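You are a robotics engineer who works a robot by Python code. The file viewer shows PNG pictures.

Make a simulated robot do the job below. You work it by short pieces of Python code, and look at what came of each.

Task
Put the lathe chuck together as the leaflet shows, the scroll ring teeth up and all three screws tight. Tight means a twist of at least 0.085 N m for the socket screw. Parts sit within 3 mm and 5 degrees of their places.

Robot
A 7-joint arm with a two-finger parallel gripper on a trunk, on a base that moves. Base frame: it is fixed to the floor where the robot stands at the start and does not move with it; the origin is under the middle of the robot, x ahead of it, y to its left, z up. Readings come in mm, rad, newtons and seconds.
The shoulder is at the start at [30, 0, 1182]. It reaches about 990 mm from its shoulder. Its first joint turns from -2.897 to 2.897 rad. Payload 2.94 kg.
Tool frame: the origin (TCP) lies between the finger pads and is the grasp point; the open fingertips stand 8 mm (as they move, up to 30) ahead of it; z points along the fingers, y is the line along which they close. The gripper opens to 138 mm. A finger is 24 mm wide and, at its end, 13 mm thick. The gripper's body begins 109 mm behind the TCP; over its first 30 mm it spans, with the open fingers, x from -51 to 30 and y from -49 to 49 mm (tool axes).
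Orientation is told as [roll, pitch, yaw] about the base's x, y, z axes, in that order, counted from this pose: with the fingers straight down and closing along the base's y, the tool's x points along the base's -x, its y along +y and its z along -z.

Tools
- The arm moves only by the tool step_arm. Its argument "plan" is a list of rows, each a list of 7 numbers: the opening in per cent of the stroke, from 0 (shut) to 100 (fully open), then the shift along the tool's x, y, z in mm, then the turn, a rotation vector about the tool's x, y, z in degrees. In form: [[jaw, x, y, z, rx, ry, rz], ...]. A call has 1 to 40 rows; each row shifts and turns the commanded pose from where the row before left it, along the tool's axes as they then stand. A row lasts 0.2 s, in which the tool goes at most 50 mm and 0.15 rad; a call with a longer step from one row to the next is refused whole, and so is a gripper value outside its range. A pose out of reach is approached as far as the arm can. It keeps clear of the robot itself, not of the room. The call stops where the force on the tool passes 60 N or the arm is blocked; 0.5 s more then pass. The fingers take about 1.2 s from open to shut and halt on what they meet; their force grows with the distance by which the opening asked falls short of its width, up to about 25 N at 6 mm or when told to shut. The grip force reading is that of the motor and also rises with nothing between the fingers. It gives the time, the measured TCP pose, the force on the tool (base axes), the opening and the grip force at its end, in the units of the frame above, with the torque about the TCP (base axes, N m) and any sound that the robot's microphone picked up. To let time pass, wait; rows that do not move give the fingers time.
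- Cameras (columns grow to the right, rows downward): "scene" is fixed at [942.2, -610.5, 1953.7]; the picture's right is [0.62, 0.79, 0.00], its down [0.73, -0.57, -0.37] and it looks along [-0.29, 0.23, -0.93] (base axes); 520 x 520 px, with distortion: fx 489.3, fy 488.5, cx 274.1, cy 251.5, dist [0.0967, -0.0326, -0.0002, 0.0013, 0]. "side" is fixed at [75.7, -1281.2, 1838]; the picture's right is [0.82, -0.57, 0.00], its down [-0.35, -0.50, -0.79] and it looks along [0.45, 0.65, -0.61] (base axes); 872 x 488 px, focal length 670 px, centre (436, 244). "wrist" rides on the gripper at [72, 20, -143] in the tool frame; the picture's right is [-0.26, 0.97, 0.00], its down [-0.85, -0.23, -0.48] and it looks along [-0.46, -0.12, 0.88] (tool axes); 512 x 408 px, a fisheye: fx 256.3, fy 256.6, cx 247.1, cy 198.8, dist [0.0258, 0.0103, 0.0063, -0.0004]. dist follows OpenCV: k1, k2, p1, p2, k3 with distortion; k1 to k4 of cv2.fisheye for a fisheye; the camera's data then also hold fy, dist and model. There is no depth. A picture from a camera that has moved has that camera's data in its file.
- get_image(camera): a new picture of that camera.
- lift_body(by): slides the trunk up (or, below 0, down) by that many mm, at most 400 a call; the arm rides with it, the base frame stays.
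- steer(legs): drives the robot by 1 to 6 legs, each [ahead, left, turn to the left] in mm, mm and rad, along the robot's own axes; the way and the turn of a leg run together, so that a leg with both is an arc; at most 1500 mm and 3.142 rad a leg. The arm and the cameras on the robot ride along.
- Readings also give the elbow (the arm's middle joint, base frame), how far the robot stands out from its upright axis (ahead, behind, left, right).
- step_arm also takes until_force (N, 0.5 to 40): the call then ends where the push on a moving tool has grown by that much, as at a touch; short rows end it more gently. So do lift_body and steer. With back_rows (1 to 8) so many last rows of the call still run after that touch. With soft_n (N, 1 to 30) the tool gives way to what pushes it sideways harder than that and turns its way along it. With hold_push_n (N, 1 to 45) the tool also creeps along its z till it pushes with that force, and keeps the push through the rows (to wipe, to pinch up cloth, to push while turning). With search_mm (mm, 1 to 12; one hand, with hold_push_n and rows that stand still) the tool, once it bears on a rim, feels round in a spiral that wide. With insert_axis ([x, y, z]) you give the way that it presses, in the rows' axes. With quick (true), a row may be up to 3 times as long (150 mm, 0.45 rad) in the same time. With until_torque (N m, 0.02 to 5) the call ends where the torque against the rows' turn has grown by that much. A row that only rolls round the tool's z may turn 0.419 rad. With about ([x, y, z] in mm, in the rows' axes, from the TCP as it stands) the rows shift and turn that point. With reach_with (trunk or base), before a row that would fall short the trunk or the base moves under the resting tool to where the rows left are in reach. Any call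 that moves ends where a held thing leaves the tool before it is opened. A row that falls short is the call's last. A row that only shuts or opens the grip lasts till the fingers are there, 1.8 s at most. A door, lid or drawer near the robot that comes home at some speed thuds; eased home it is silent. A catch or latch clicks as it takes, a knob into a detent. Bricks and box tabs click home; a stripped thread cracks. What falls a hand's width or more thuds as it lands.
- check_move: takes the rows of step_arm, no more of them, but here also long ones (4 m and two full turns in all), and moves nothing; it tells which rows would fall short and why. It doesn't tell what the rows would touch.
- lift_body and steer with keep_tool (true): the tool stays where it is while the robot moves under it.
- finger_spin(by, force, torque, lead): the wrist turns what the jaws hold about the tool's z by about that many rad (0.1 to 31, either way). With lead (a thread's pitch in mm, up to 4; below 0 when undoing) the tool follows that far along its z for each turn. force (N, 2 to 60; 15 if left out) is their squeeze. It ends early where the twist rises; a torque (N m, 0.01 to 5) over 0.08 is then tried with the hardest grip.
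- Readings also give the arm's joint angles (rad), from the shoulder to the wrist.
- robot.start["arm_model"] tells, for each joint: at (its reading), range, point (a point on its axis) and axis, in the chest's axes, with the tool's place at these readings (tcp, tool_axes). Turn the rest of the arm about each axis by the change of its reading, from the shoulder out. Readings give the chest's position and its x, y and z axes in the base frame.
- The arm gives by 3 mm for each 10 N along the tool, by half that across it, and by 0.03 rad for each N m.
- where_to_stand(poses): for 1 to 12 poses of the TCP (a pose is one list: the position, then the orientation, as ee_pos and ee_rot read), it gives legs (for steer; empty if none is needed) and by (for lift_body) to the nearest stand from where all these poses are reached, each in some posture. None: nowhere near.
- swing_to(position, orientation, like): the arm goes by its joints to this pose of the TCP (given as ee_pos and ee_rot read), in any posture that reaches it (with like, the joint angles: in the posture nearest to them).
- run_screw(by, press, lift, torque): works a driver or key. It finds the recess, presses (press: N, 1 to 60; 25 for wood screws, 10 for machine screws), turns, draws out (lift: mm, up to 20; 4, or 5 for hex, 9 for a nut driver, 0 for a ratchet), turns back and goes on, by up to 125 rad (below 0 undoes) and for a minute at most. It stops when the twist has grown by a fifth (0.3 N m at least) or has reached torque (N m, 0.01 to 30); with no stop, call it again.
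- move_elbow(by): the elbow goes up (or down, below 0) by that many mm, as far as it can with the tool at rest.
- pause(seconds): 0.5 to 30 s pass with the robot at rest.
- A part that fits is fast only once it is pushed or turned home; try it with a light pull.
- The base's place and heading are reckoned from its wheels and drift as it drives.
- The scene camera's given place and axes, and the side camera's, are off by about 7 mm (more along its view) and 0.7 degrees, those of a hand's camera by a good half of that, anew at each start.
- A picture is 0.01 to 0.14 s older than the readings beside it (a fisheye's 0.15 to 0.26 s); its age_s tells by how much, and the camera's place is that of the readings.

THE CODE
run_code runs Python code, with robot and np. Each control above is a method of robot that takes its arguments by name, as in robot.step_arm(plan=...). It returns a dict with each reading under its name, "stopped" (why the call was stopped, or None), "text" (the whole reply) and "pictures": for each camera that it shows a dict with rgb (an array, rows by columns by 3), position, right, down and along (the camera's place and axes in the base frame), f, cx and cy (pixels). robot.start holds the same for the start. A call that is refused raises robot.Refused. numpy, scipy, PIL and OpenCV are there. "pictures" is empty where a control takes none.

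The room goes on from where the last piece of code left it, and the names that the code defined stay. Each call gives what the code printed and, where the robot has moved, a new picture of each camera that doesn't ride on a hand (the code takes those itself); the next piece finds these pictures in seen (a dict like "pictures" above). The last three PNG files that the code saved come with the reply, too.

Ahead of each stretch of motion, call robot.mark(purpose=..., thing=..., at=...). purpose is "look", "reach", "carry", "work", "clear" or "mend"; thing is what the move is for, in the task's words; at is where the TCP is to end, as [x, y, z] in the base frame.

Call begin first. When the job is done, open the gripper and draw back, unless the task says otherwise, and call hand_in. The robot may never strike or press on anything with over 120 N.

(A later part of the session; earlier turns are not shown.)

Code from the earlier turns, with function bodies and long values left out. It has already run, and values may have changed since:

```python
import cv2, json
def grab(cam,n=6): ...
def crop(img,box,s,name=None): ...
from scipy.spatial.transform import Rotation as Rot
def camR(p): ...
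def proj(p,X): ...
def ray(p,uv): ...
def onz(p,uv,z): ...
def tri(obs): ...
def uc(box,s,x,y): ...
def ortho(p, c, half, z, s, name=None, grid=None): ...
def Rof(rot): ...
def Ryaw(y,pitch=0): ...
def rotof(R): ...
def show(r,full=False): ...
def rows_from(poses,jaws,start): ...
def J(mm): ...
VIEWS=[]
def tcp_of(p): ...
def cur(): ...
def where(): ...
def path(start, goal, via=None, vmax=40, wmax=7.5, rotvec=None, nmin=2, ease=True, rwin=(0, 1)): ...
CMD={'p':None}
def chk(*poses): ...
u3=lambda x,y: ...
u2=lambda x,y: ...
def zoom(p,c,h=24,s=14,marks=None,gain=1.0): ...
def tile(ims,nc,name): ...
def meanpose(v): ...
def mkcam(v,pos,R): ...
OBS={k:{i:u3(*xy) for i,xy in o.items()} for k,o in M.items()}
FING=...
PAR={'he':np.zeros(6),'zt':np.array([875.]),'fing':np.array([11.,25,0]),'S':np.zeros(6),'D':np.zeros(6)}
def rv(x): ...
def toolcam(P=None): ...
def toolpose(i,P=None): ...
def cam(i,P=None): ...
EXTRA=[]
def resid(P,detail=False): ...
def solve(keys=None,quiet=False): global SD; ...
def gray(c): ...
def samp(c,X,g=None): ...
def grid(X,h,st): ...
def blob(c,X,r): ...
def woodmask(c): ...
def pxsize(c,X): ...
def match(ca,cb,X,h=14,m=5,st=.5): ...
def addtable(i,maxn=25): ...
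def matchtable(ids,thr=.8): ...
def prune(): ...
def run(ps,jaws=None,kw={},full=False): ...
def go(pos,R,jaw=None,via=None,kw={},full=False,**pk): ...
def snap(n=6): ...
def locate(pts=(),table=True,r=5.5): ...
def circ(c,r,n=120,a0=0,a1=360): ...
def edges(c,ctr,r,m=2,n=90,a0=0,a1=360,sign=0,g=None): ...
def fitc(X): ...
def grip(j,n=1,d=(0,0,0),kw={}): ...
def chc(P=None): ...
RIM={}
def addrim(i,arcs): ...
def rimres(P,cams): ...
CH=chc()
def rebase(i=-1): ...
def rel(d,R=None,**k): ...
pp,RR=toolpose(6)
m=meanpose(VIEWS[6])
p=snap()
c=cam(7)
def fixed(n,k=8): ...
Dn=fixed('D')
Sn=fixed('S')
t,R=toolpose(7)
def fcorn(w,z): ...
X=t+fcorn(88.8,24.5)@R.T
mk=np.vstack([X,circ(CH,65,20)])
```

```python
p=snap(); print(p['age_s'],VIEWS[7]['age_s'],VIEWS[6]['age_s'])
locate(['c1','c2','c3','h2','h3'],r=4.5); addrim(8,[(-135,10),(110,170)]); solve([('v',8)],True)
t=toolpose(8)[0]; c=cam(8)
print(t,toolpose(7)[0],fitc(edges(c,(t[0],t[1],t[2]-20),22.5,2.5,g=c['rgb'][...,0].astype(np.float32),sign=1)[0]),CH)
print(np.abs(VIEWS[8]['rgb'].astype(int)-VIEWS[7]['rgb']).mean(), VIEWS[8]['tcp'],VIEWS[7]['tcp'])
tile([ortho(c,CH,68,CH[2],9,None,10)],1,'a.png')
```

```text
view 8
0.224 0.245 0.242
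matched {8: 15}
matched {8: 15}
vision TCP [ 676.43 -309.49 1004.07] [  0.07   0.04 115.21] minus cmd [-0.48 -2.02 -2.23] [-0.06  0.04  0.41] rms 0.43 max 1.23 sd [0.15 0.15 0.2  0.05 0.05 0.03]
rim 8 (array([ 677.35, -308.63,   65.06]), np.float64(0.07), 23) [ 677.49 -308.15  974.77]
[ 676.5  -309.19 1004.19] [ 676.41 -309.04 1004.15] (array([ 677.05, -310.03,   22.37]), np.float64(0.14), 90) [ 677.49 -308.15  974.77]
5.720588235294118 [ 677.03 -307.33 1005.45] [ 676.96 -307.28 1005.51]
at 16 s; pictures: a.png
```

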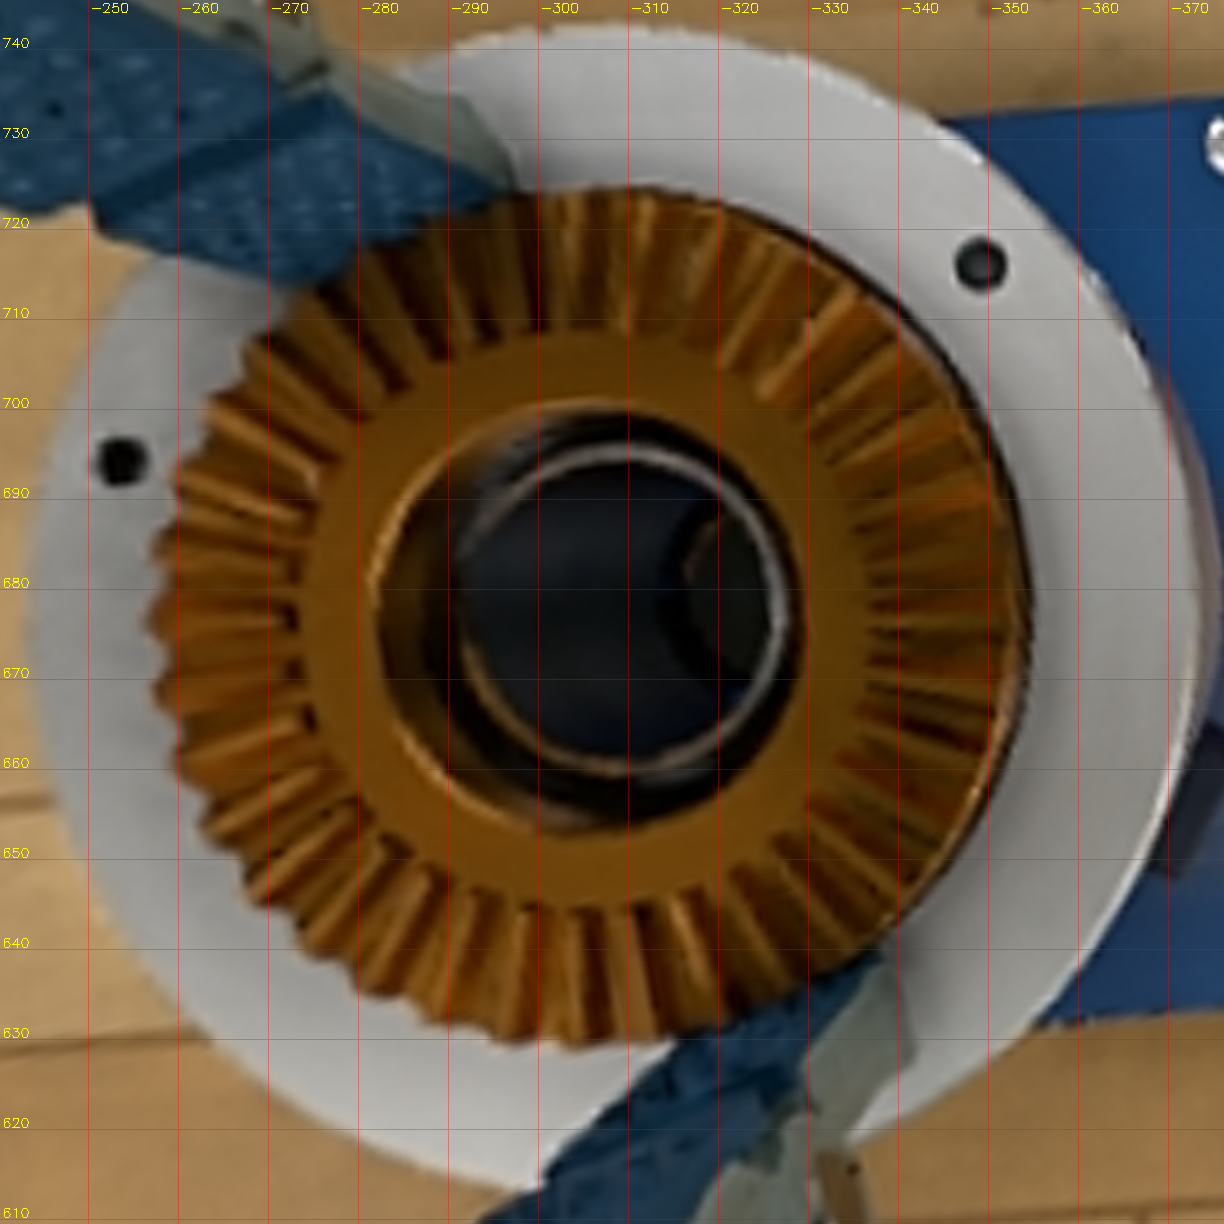

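```python
p0,R=CMD['p']
r=run([(p0+[.2,.6,1.2],R),(p0+[.4,1.3,1.2],R),(p0+[.4,1.3,1.2],R),(p0+[.4,1.3,1.2],R)]); CMD['ok']=False
p=snap(); locate(['c1','c2','c3','h2'],r=4.5); addrim(9,[(-135,10),(110,170)]); solve([('v',9)],True)
t=toolpose(9)[0]; c=cam(9)
print(t,fitc(edges(c,(t[0],t[1],t[2]-20),22.5,2.5,g=c['rgb'][...,0].astype(np.float32),sign=1)[0]),CH)
tile([ortho(c,CH,68,CH[2],9,None,10)],1,'a.png')
```

```text
t 16.6 pos [ 674.5 -306.5 1005.4] rot [  0.     0.34 114.99] F [ 0.9  0.  -2.9] T [0.03, -0.03, -0.04] w 88.8 g 24.6 stop None
rows 4 q [ 0.67  0.59  0.66  1.78 -0.46  0.92 -1.81]
['mean force: [0.29, -1.28, -2.21]', "joints allow a turn about the tool's z of: [5.934, -1.571]"]
view 9
matched {9: 14}
matched {9: 15}
vision TCP [ 676.16 -308.75 1004.15] [  0.07   0.08 115.04] minus cmd [-1.15 -2.58 -3.35] [-0.1   0.03  0.24] rms 0.43 max 1.16 sd [0.17 0.16 0.22 0.05 0.06 0.03]
rim 9 (array([ 677.41, -308.63,   65.1 ]), np.float64(0.06), 23) [ 677.49 -308.15  974.77]
[ 676.29 -308.43 1004.22] (array([ 676.77, -309.29,   22.4 ]), np.float64(0.17), 90) [ 677.49 -308.15  974.77]
at 17 s; pictures: scene, side, a.png
```

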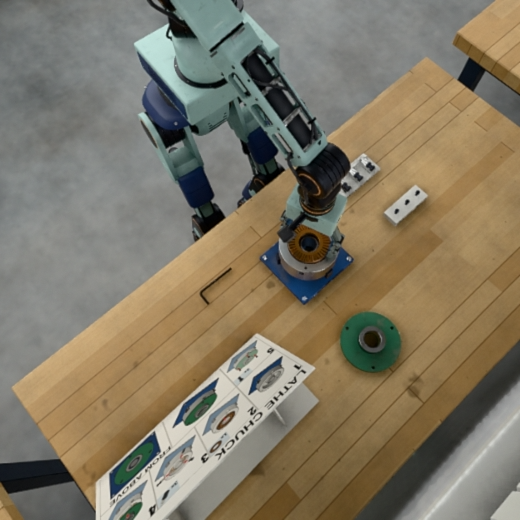

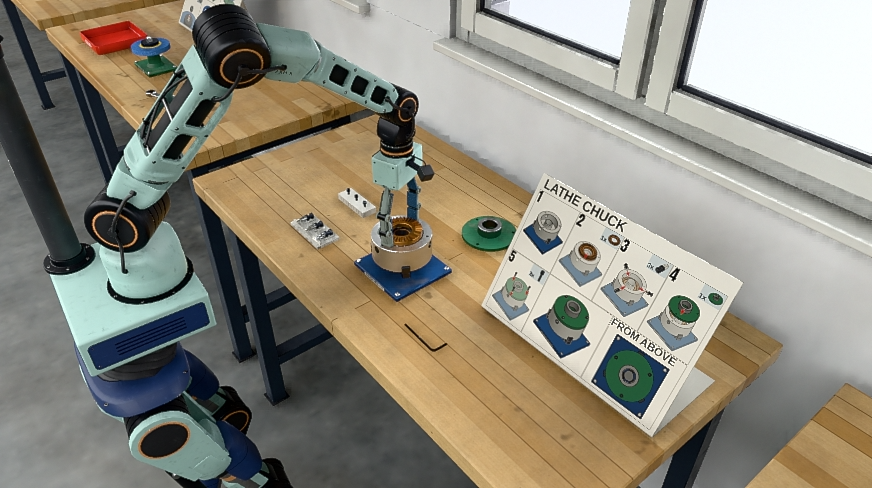

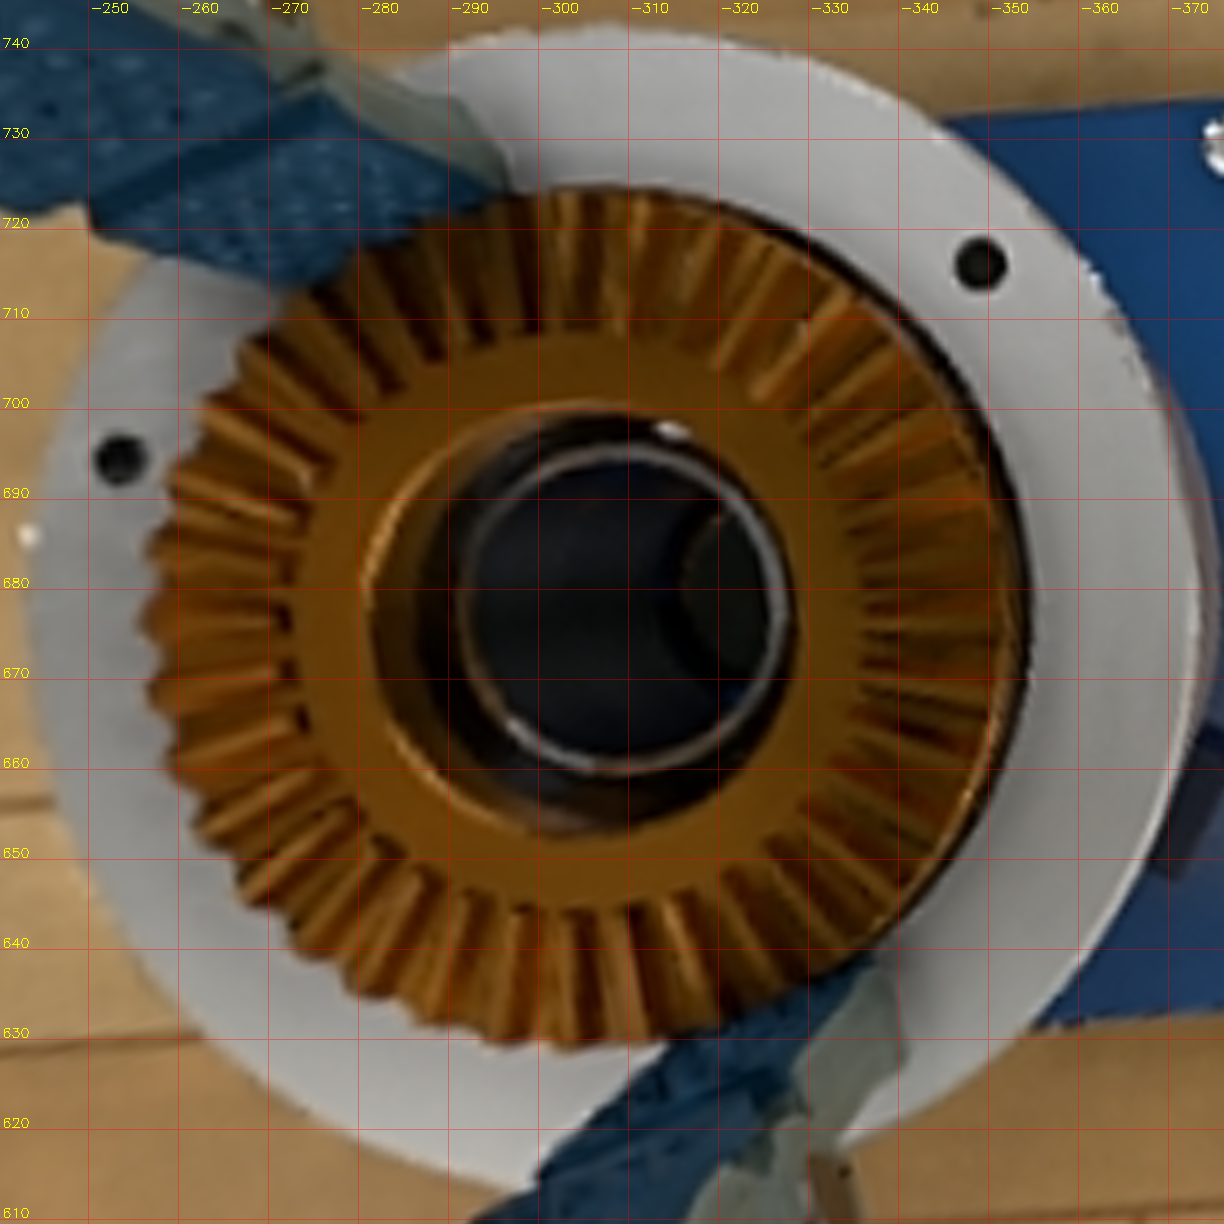

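```python
robot.mark(purpose='clear',thing='scroll ring',at=[677,-308,1005])
r=grip(J(100),2)
p=snap(); crop(p['rgb'],(120,60,380,280),5,'w.png')
```

```text
t 17.4 pos [ 676.  -305.2 1005.2] rot [  0.     0.34 114.99] F [-0.6 -0.9 -0.7] T [-0.01, -0.02, -0.02] w 100.4 g 0.1 stop None
rows 2 q [ 0.67  0.6   0.66  1.78 -0.46  0.92 -1.81]
['mean force: [-0.22, -0.21, -0.19]', "joints allow a turn about the tool's z of: [5.934, -1.571]"]
view 10
at 17 s; pictures: scene, side, w.png
```

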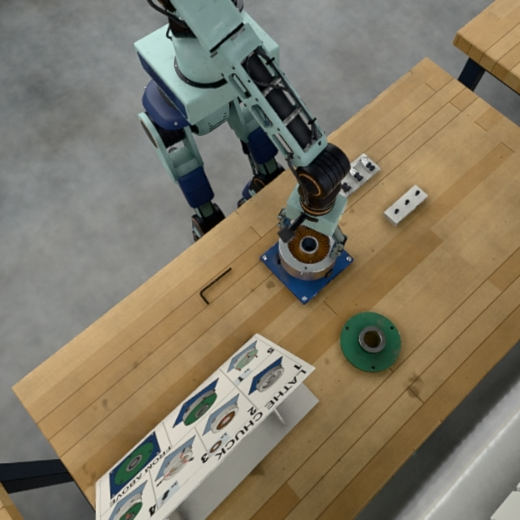

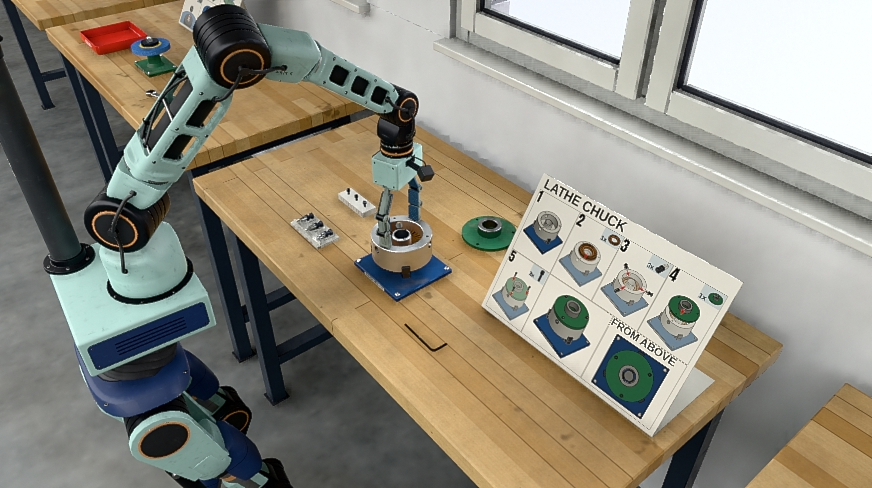

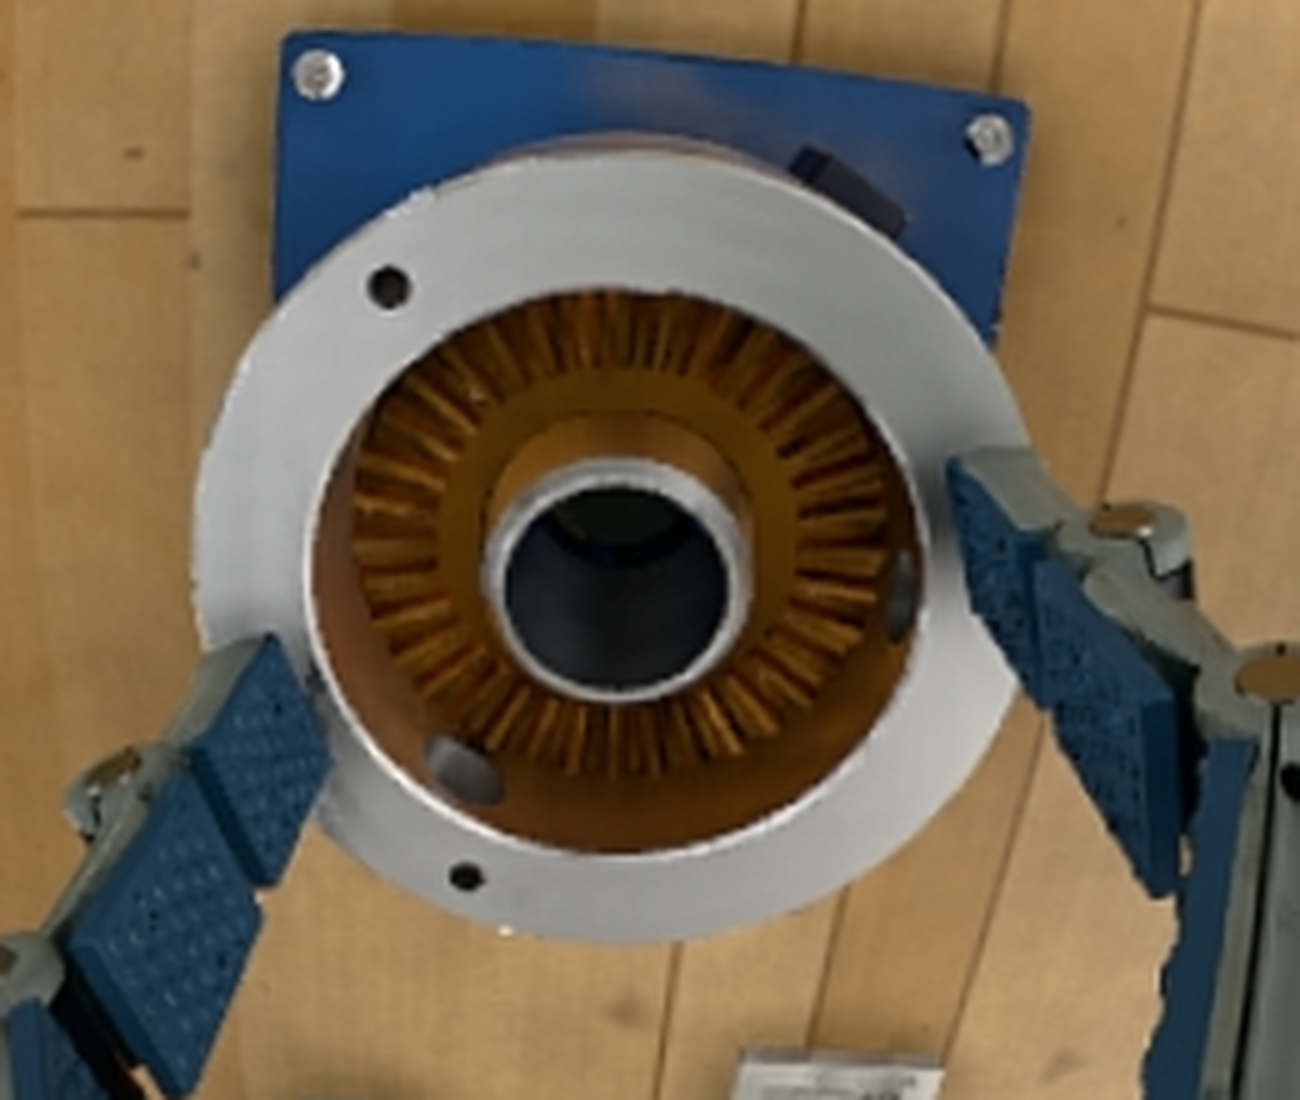

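```python
VIEWS[10]['wts']=[1e-9,.5,.5]; VIEWS[10]['loose']=1.6
locate(['c1','c2','c3','h2','h3'],r=4.5); addrim(10,[(-135,10),(50,170)]); solve(None,True); CH=chc(); print(CH,PAR['he'],toolpose(10)[0])
def unwrap(c,R,a0,ha=22,z0=-32,z1=4,s=12):
    a=np.radians(a0)+(np.arange(int(2*ha*s))-ha*s+.5)/s/R; z=CH[2]+z1-(np.arange(int((z1-z0)*s))+.5)/s
    Z,A=np.meshgrid(z,a,indexing='ij'); uv=proj(c,np.stack([CH[0]+R*np.cos(A),CH[1]+R*np.sin(A),Z],-1)).astype(np.float32)
    im=cv2.remap(c['rgb'],uv[...,0],uv[...,1],cv2.INTER_CUBIC); im=(255*(im/255.)**.7).astype(np.uint8)
    for zz in range(0,z0,-5):
        for u in range(-20,21,5): cv2.circle(im,(int((u+ha)*s),int((z1-zz)*s)),2 if u==0 else 1,(255,0,0),-1)
        cv2.putText(im,str(zz),(0,int((z1-zz)*s)),0,.4,(255,255,0),1)
    return im
Dz=cam('D')
tile([unwrap(cam(10),45.7,64.2),unwrap(cam(10),45.7,184.2),unwrap(cam(2),45.7,304.2),unwrap(cam(2),45.7,184.2),unwrap(cam(1),45.7,64.2),unwrap(cam(1),45.7,304.2),unwrap(cam(1),65,184.2),unwrap(Dz,65,184.2),unwrap(fixed('S'),65,304.2)],3,'a.png')
tile([ortho(cam(10),CH,50,CH[2]-27,7,None,10),ortho(cam(2),CH,50,CH[2]-36,7,None,10)],2,'b.png')
for z in (-32,-34,-36,-38,-40): print(z,fitc(edges(cam(2),CH+[0,0,z],45,3,60,-190,30,sign=-1)[0]))
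```

```text
matched {10: 16}
matched {10: 17}
vision TCP [ 676.53 -308.22 1003.2 ] [  0.04   0.06 115.07] minus cmd [-0.78 -2.05 -4.3 ] [-0.07  0.01  0.27] rms 0.48 max 1.17 sd [0.14 0.15 0.18 0.05 0.05 0.03]
rim 10 (array([ 677.34, -308.79,   65.01]), np.float64(0.13), 27) [ 677.49 -308.15  974.77]
[ 676.94 -307.89  976.31] [ 1.56  2.4  -4.57 -0.2   0.45  0.09] [ 676.08 -306.89 1003.78]
-32 (array([ 676.85, -307.78,   44.18]), np.float64(0.17), 60)
-34 (array([ 676.87, -308.18,   44.6 ]), np.float64(0.2), 60)
-36 (array([ 676.81, -308.64,   44.93]), np.float64(0.24), 60)
-38 (array([ 676.79, -309.24,   45.28]), np.float64(0.34), 60)
-40 (array([ 676.89, -309.6 ,   45.66]), np.float64(0.43), 60)
at 17 s; pictures: a.png, b.png
```

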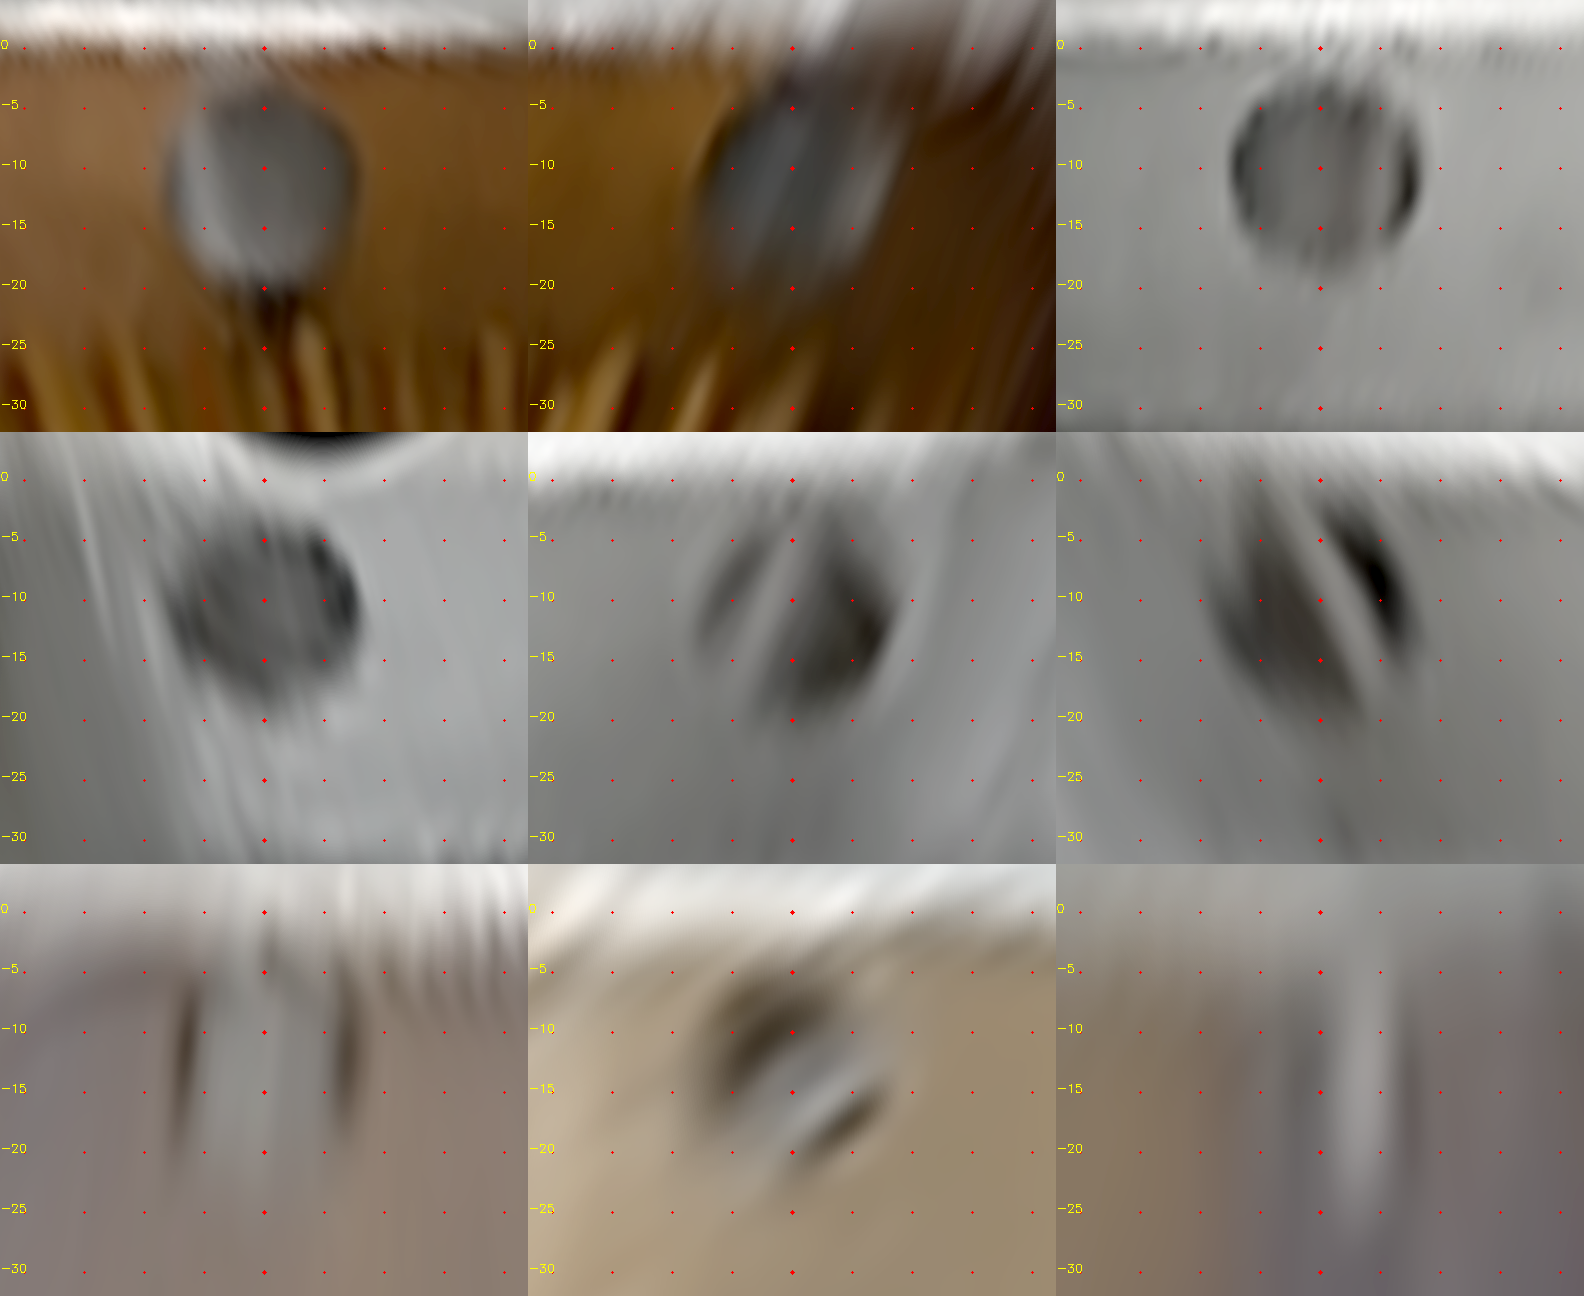

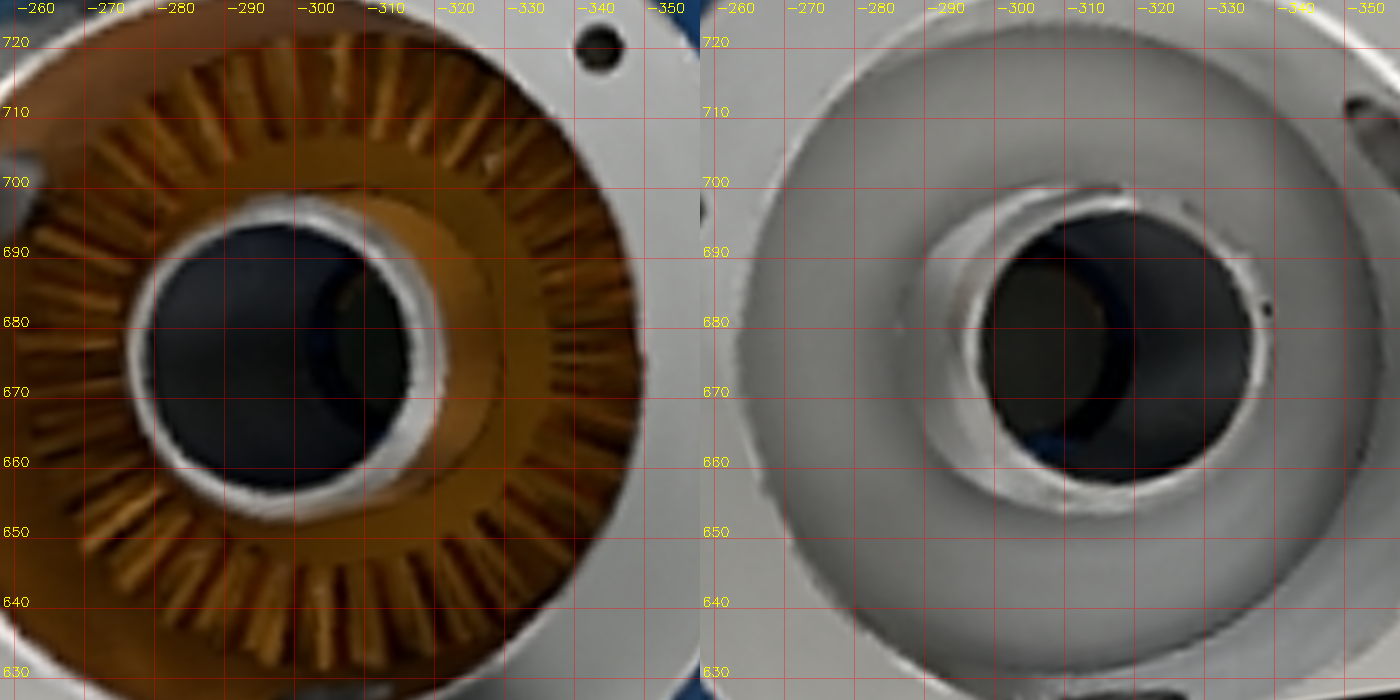

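```python
def dropview(i):
    for o in OBS.values(): o.pop(i,None)
    RIM.pop(i,None)
dropview(7); dropview(9); VIEWS[8]['loose']=2.5; VIEWS[10]['loose']=2.5; VIEWS[6]['loose']=2.5
FING[88.8]=[((1,-1,0),(180.7,184.0)),((1,1,0),(300.3,151.8)),((1,-1,1),(169.3,205.7))]
PAR['zr']=np.array([-.5])
def rimres(P,cams):
    c=chc(P)+[0,0,P['zr'][0]]; o={('rim',i):(np.linalg.norm(onz(cams[i],uv,c[2])-c,axis=1)-P['Rout'][0])/.4 for i,uv in RIM.items()}
    o['zr']=(P['zr']+.5)/.5
    o['touch']=np.array([toolpose(8,P)[0][2]-P[('z',88.8)][0]-chc(P)[2]])/.5
    o['fp']=np.array([P['fing'][2]/2,(P[('z',137.9)][0]-8)/1.5])
    return o
EXTRA[:]=[rimres]; prune(); solve(); CH=chc(); print(CH, 'tip over table at ring grip',toolpose(5)[0][2]-PAR[('z',88.8)]-PAR['zt'])
tile([zoom(cam(2),(402,53),54,7),zoom(cam(1),(425,90),42,9),zoom(cam(8),(285,290),42,9),zoom(cam(3),(470,20),27,14)],2,'a.png')
```

```text
{('o', 0): 0.37, ('p', 0): 0.55, ('o', 1): 0.5, ('p', 1): 0.92, ('o', 10): 0.34, ('p', 10): 0.63, ('o', 2): 0.49, ('p', 2): 1.13, ('o', 3): 0.41, ('p', 3): 0.48, ('o', 4): 0.67, ('p', 4): 1.15, ('o', 5): 0.19, ('p', 5): 0.21, ('o', 6): 0.29, ('p', 6): 0.7, ('p', 7): 0.0, ('o', 8): 0.3, ('p', 8): 0.53, ('p', 9): 0.0, ('o', 'D'): 0.42, ('p', 'D'): 0.43, ('o', 'S'): 0.42, ('p', 'S'): 0.43, 'he': 1.17, 'zt': 0.1, 'flat': 0.07, ('f', 137.9): 1.69, ('f', 111.9): 1.4, ('f', 103.1): 1.61, ('f', 88.8): 1.24, 'fp': 0.72, ('rim', 1): 0.89, ('rim', 2): 0.52, ('rim', 6): 0.7, ('rim', 8): 0.37, ('rim', 10): 0.87, 'zr': 1.34, 'touch': 0.79}
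he [ 2.44  2.95 -6.12 -0.17  0.49  0.15] +- [0.35 0.28 1.59 0.07 0.07 0.07]
zt [878.14] +- [1.66]
fing [11.75 34.5   1.52] +- [0.13 0.36 0.24]
S [ 4.09 -4.09 -2.21 -0.25 -0.36  0.25] +- [2.5  2.21 2.42 0.12 0.13 0.08]
D [ 8.96 -3.8  -1.22 -0.2   0.05 -0.06] +- [2.42 2.14 2.88 0.08 0.08 0.09]
('v', 0) [ 0.05 -0.1   0.2  -0.07 -0.09  0.1 ] +- [0.51 0.52 0.52 0.08 0.08 0.06]
('v', 1) [ 0.27 -0.02 -1.14 -0.12  0.02  0.07] +- [0.37 0.36 0.39 0.08 0.08 0.06]
('v', 2) [-0.24  0.76  0.27  0.26  0.12 -0.01] +- [0.32 0.34 0.33 0.08 0.08 0.06]
('v', 3) [-0.16 -0.57  0.28  0.05 -0.   -0.03] +- [0.37 0.4  0.34 0.08 0.08 0.06]
('z', 137.9) [9.03] +- [1.51]
('z', 111.9) [20.39] +- [1.56]
h1 [ 621.09 -320.7   978.59] +- [0.44 0.4  1.63]
h2 [ 714.4  -349.53  978.6 ] +- [0.41 0.35 1.63]
h3 [ 692.79 -254.52  978.58] +- [0.39 0.36 1.63]
c1 [ 857.29 -343.23  889.76] +- [0.5  0.41 1.67]
c2 [ 953.78 -355.32  889.76] +- [0.64 0.48 1.67]
c3 [ 915.94 -265.79  889.77] +- [0.54 0.43 1.67]
s1 [717.62 -70.19 907.12] +- [0.45 0.52 1.68]
s2 [714.81 -34.48 907.13] +- [0.48 0.58 1.68]
s3 [712.21   1.12 907.12] +- [0.51 0.66 1.68]
('v', 4) [ 0.29 -0.12  0.26 -0.25 -0.06 -0.2 ] +- [0.38 0.4  0.37 0.11 0.09 0.07]
('z', 103.1) [22.7] +- [1.63]
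('v', 5) [ 0.89  0.25 -0.19  0.08 -0.1   0.11] +- [0.44 0.43 0.49 0.15 0.27 0.09]
('v', 6) [-0.07  1.36  1.84  0.22 -0.06 -0.06] +- [0.43 0.41 0.38 0.1  0.09 0.06]
Rout [65.1] +- [0.12]
('v', 7) [-0. -0. -0.  0. -0. -0.] +- [0.96 0.96 0.96 0.19 0.19 0.19]
('v', 8) [-1.49  0.04 -0.74  0.09  0.15  0.1 ] +- [0.42 0.4  0.36 0.09 0.09 0.06]
('v', 9) [ 0.  0. -0.  0. -0. -0.] +- [0.96 0.96 0.96 0.19 0.19 0.19]
('v', 10) [-0.46 -0.5  -1.99  0.15  0.12  0.07] +- [0.42 0.4  0.36 0.09 0.09 0.06]
zr [-1.17] +- [0.24]
('z', 88.8) [25.4] +- [1.58]
[ 676.09 -308.25  978.59] tip over table at ring grip [-0.12]
at 17 s; pictures: a.png
```

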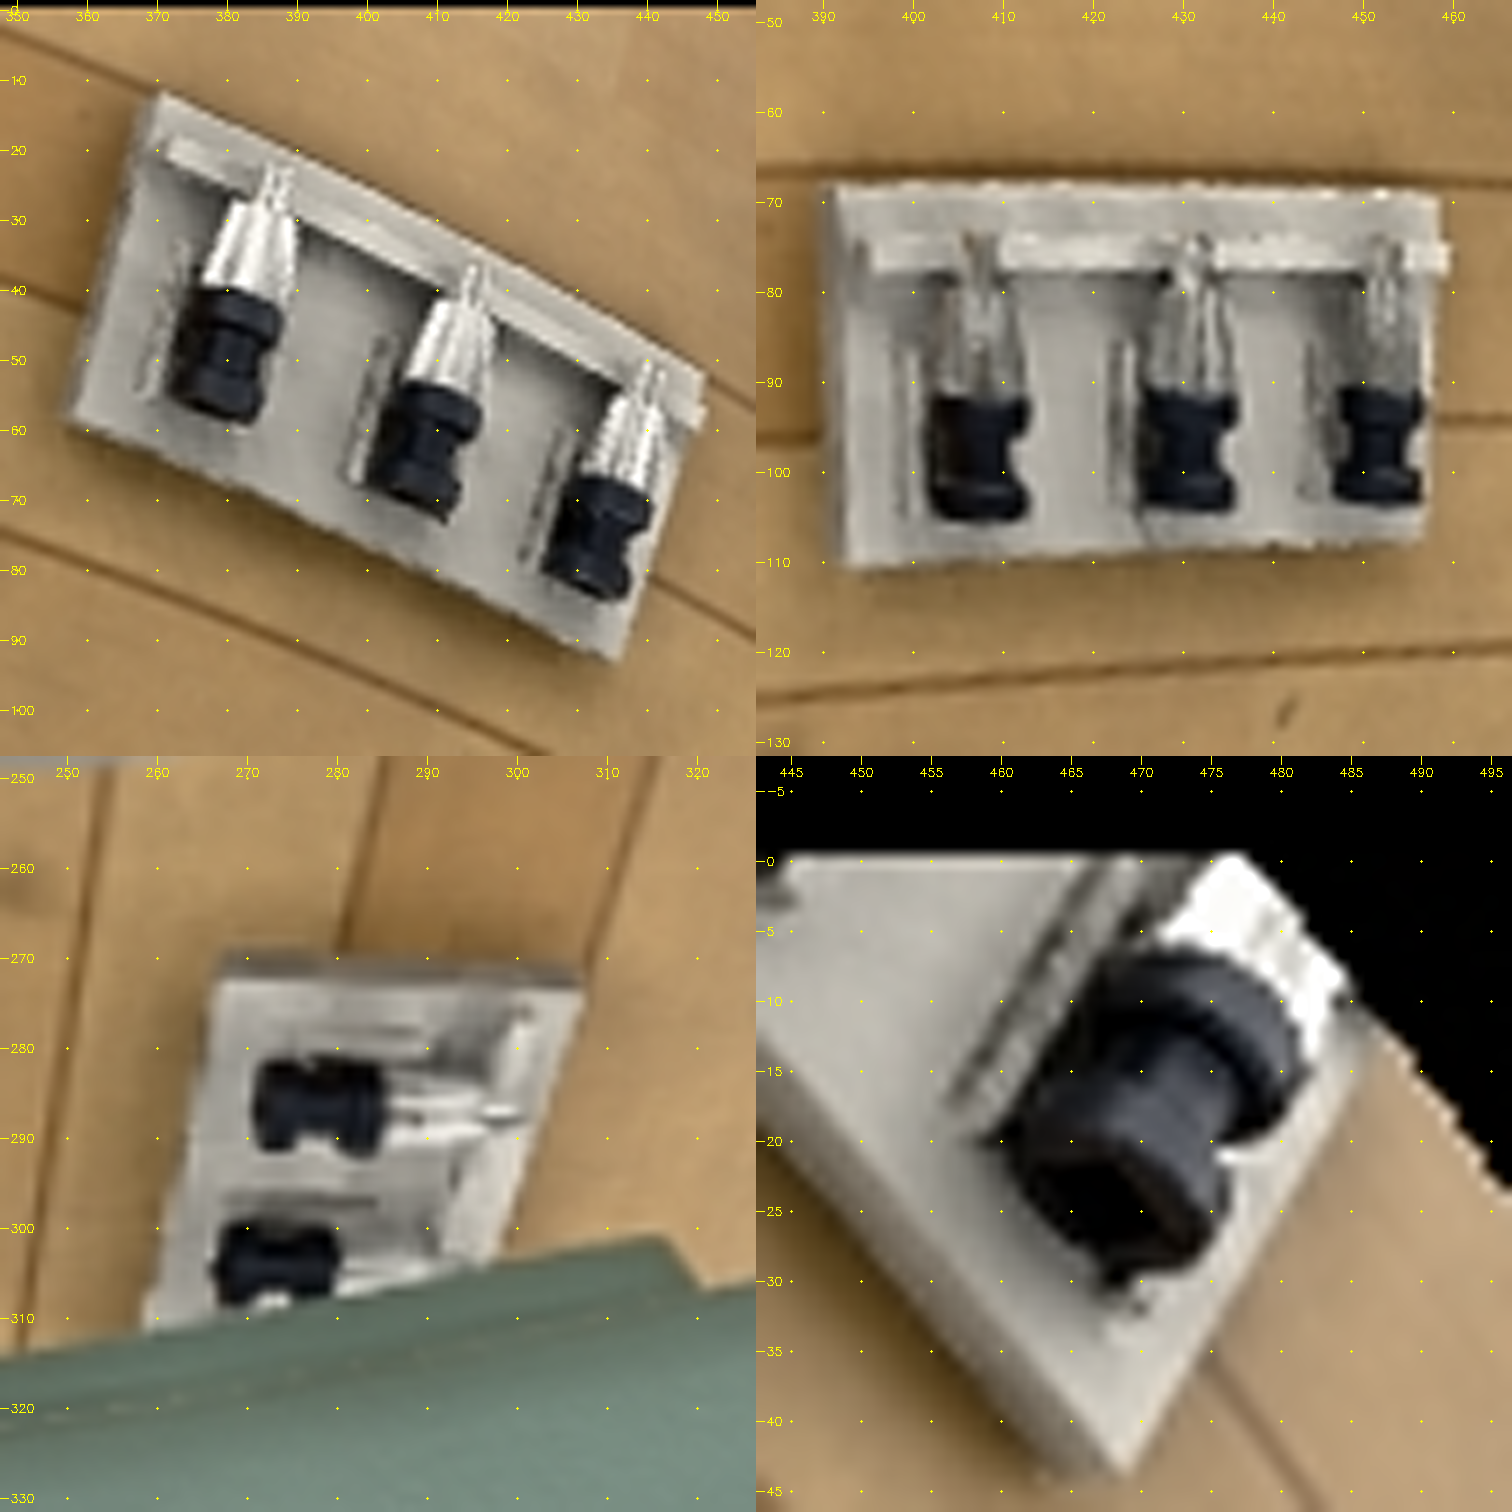

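```python
PO={'p1t':{2:(387.5,22),1:(407,73.3),8:(301,287)},'p1g':{2:(380,49.5),1:(407.5,98),8:(278,286)},'p2t':{2:(416,36.3),1:(431,73.3)},'p2g':{2:(408.5,62.5),1:(431,97.5),8:(273,303.5)},'p3t':{2:(441,50.3),1:(452.5,73.3)},'p3g':{2:(433,75),1:(452,97),3:(471,18)}}
for k,o in PO.items(): print(k,*tri([(cam(i),np.array(u)) for i,u in o.items()]))
tile([ortho(cam(i),(582,-75),(40,70),904,6,None,10) for i in (1,2,8,'S')],2,'a.png')
```

```text
p1t [ 557.74 -118.04  894.25] [array([-0.4,  0.3]), array([ 0.1, -0.2]), array([0.1, 0.2])]
p1g [ 592.46 -114.75  893.02] [array([-0.1,  0.2]), array([-0.1, -0.1]), array([0.1, 0.1])]
p2t [554.67 -76.43 895.18] [array([-0.2, -0. ]), array([ 0.2, -0. ])]
p2g [589.49 -72.28 892.51] [array([-0.2,  0.6]), array([-0.4, -0.3]), array([0.2, 0.4])]
p3t [550.78 -33.27 893.67] [array([-0.2, -0. ]), array([ 0.1, -0. ])]
p3g [586.26 -31.79 894.12] [array([0. , 0.3]), array([-0.5, -0.1]), array([0.6, 0. ])]
at 17 s; pictures: a.png
```

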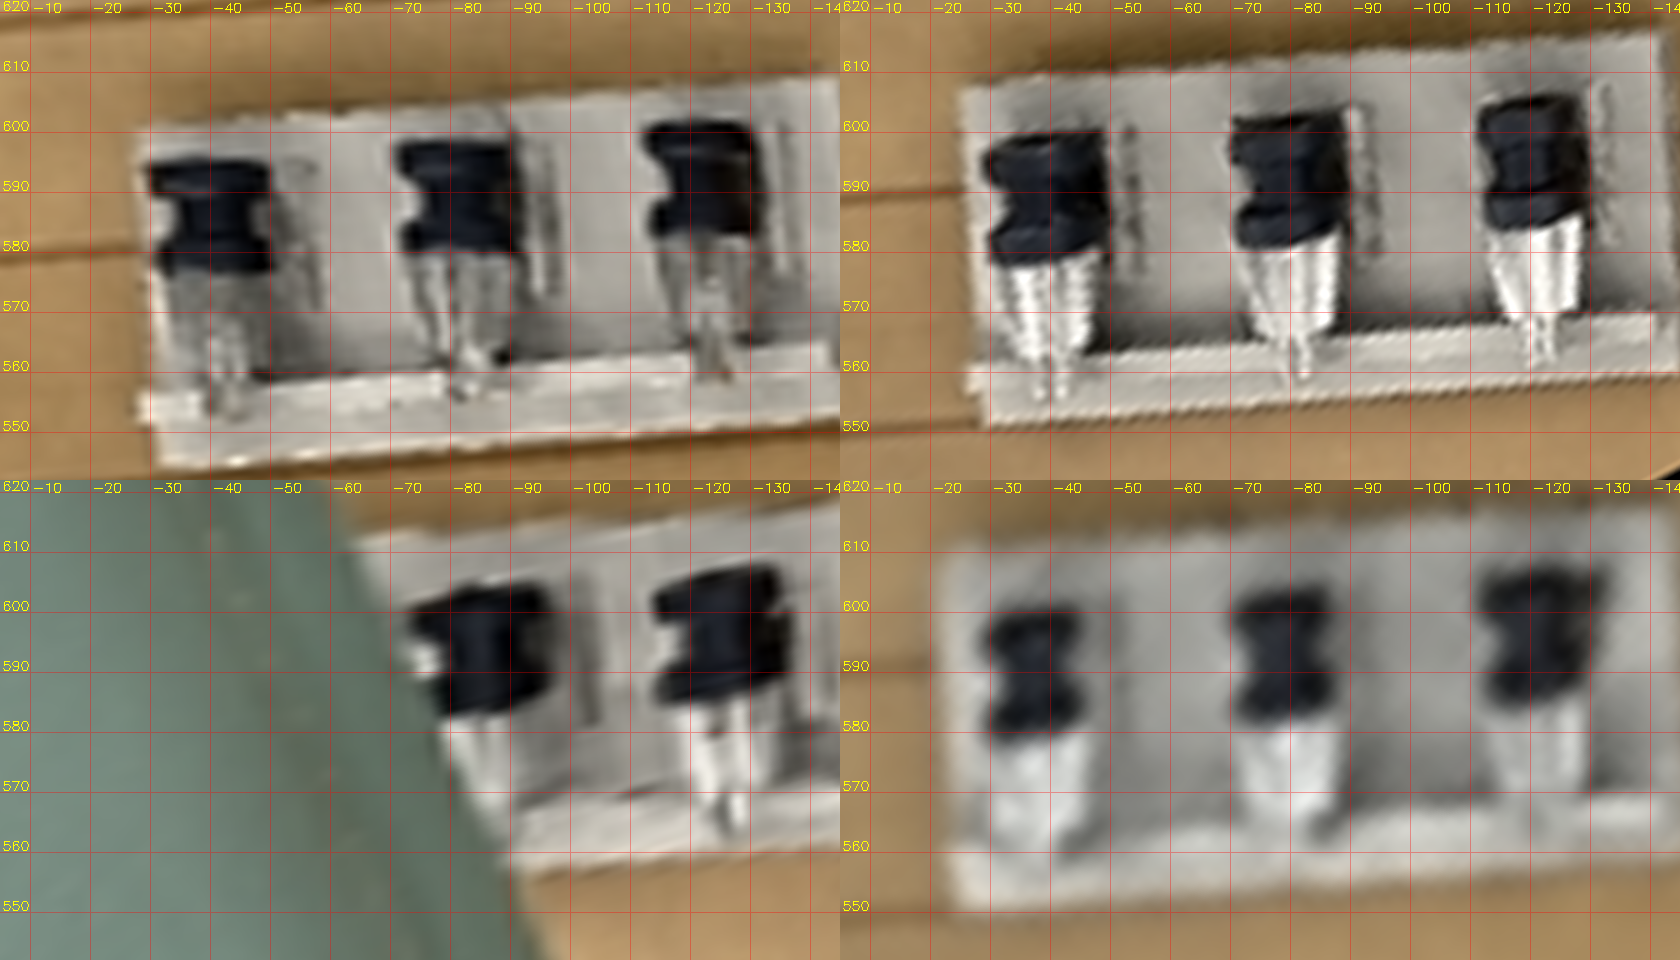

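```python
for i in range(11): print(i,toolpose(i)[0],toolpose(i)[0]-VIEWS[i]['cmd'][0],toolpose(i)[0]-VIEWS[i]['ee'][0],toolpose(i)[0]-VIEWS[i]['tcp'],np.degrees(rotof(toolpose(i)[1])))
rebase(10)
robot.mark(purpose='reach',thing='pinion',at=[600,-114,921])
ps=path(CMD['p'],([600,-114.2,950],Ryaw(184.2)),[[672,-300,1055],[605,-130,1050]],vmax=34)
ps+=[ps[-1]]
print(np.array([np.r_[a,np.hypot(*(a-CH)[:2])] for a,b in ps]))
js=[J(100)]*2+[J(34)]*(len(ps)-2)
ck=robot.check_move(plan=rows_from(ps,js,CMD['p']))['text']; print(ck)
if ck.startswith('every'):
    r=run(ps,js); p=snap(); crop(p['rgb'],(0,0,512,408),3,'w.png'); locate()
```

```text
0 [ 476.84 -519.24 1174.11] [0.24 0.06 0.11] [-0.26 -0.94  0.61] [-0.04  0.44 -0.02] [-0.07 -0.12  0.13]
1 [ 634.92 -345.26 1073.01] [ 0.1  -0.4  -1.59] [ 0.22  0.04 -0.69] [ 0.65  0.67 -0.68] [-0.13  0.05  9.99]
2 [ 750.83 -230.26 1035.46] [ 0.41  0.67 -0.04] [-0.57 -0.16  0.66] [-1.23  1.85  0.51] [ 0.27  0.23 32.01]
3 [ 848.55 -123.41  966.7 ] [0.19 0.12 0.72] [-0.55 -0.41 -0.8 ] [-0.46 -2.1   0.48] [ 0.1  -0.14 50.13]
4 [ 867.57 -126.29  904.28] [0.57 0.71 0.28] [ 0.37 -0.39  0.08] [-0.35 -1.53  0.39] [-0.16  0.08 54.83]
5 [ 868.04 -126.15  903.42] [1.54 1.15 1.62] [ 0.14 -1.15 -2.08] [ 0.33 -0.13 -1.91] [-0.06 -0.18 55.1 ]
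6 [ 679.06 -304.98 1016.51] [0.98 3.06 2.51] [-0.84  1.52  2.41] [0.7  1.21 1.27] [ -0.12  -0.3  114.79]
7 [ 676.48 -307.59 1005.21] [-0.43 -0.12 -1.09] [0.48 0.31 0.31] [-0.48 -0.31 -0.31] [  0.05   0.36 115.09]
8 [ 675.03 -307.57 1004.38] [-1.88 -0.1  -1.92] [-0.97  0.33 -0.42] [-2.   -0.24 -1.07] [  0.09   0.07 115.19]
9 [ 674.87 -306.57 1005.12] [-2.44 -0.4  -2.38] [ 0.37 -0.07 -0.28] [-0.37  0.07  0.28] [ -0.02   0.24 115.01]
10 [ 675.16 -306.28 1003.55] [-2.15 -0.11 -3.95] [-0.84 -1.08 -1.65] [-0.08  0.08 -2.34] [  0.08   0.1  115.05]
[[ 674.13 -303.93 1011.28    4.75]
 [ 668.69 -290.59 1024.62   19.15]
 [ 659.69 -268.06 1032.96   43.41]
 [ 650.27 -244.28 1035.67   68.98]
 [ 640.85 -220.37 1034.5    94.68]
 [ 631.6  -196.8  1029.91  120.  ]
 [ 622.72 -174.05 1021.84  144.43]
 [ 614.5  -152.83 1009.86  167.18]
 [ 607.45 -134.43  993.38  186.88]
 [ 602.33 -120.81  972.25  201.43]
 [ 600.36 -115.3   955.74  207.28]
 [ 600.   -114.2   950.    208.44]
 [ 600.   -114.2   950.    208.44]]
every row is in reach
t 20.1 pos [ 601.  -113.8  948.9] rot [   0.57    0.06 -176.07] F [-0.2  0.6 -0.6] T [-0.03, 0.0, 0.0] w 33.9 g 0.0 stop None
rows 13 q [ 0.45  0.66  0.89  2.05 -0.75  0.79 -2.31]
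["joints allow a turn about the tool's z of: [6.283, -1.047]"]
view 11
matched {11: 4}
matched {11: 6}
vision TCP [ 600.28 -116.33  952.63] [   0.44   -0.08 -176.9 ] minus cmd [ 0.28 -2.13  2.63] [-0.45  0.06 -1.09] rms 0.61 max 1.45 sd [0.22 0.23 0.27 0.07 0.12 0.05]
at 20 s; pictures: scene, side, w.png
```

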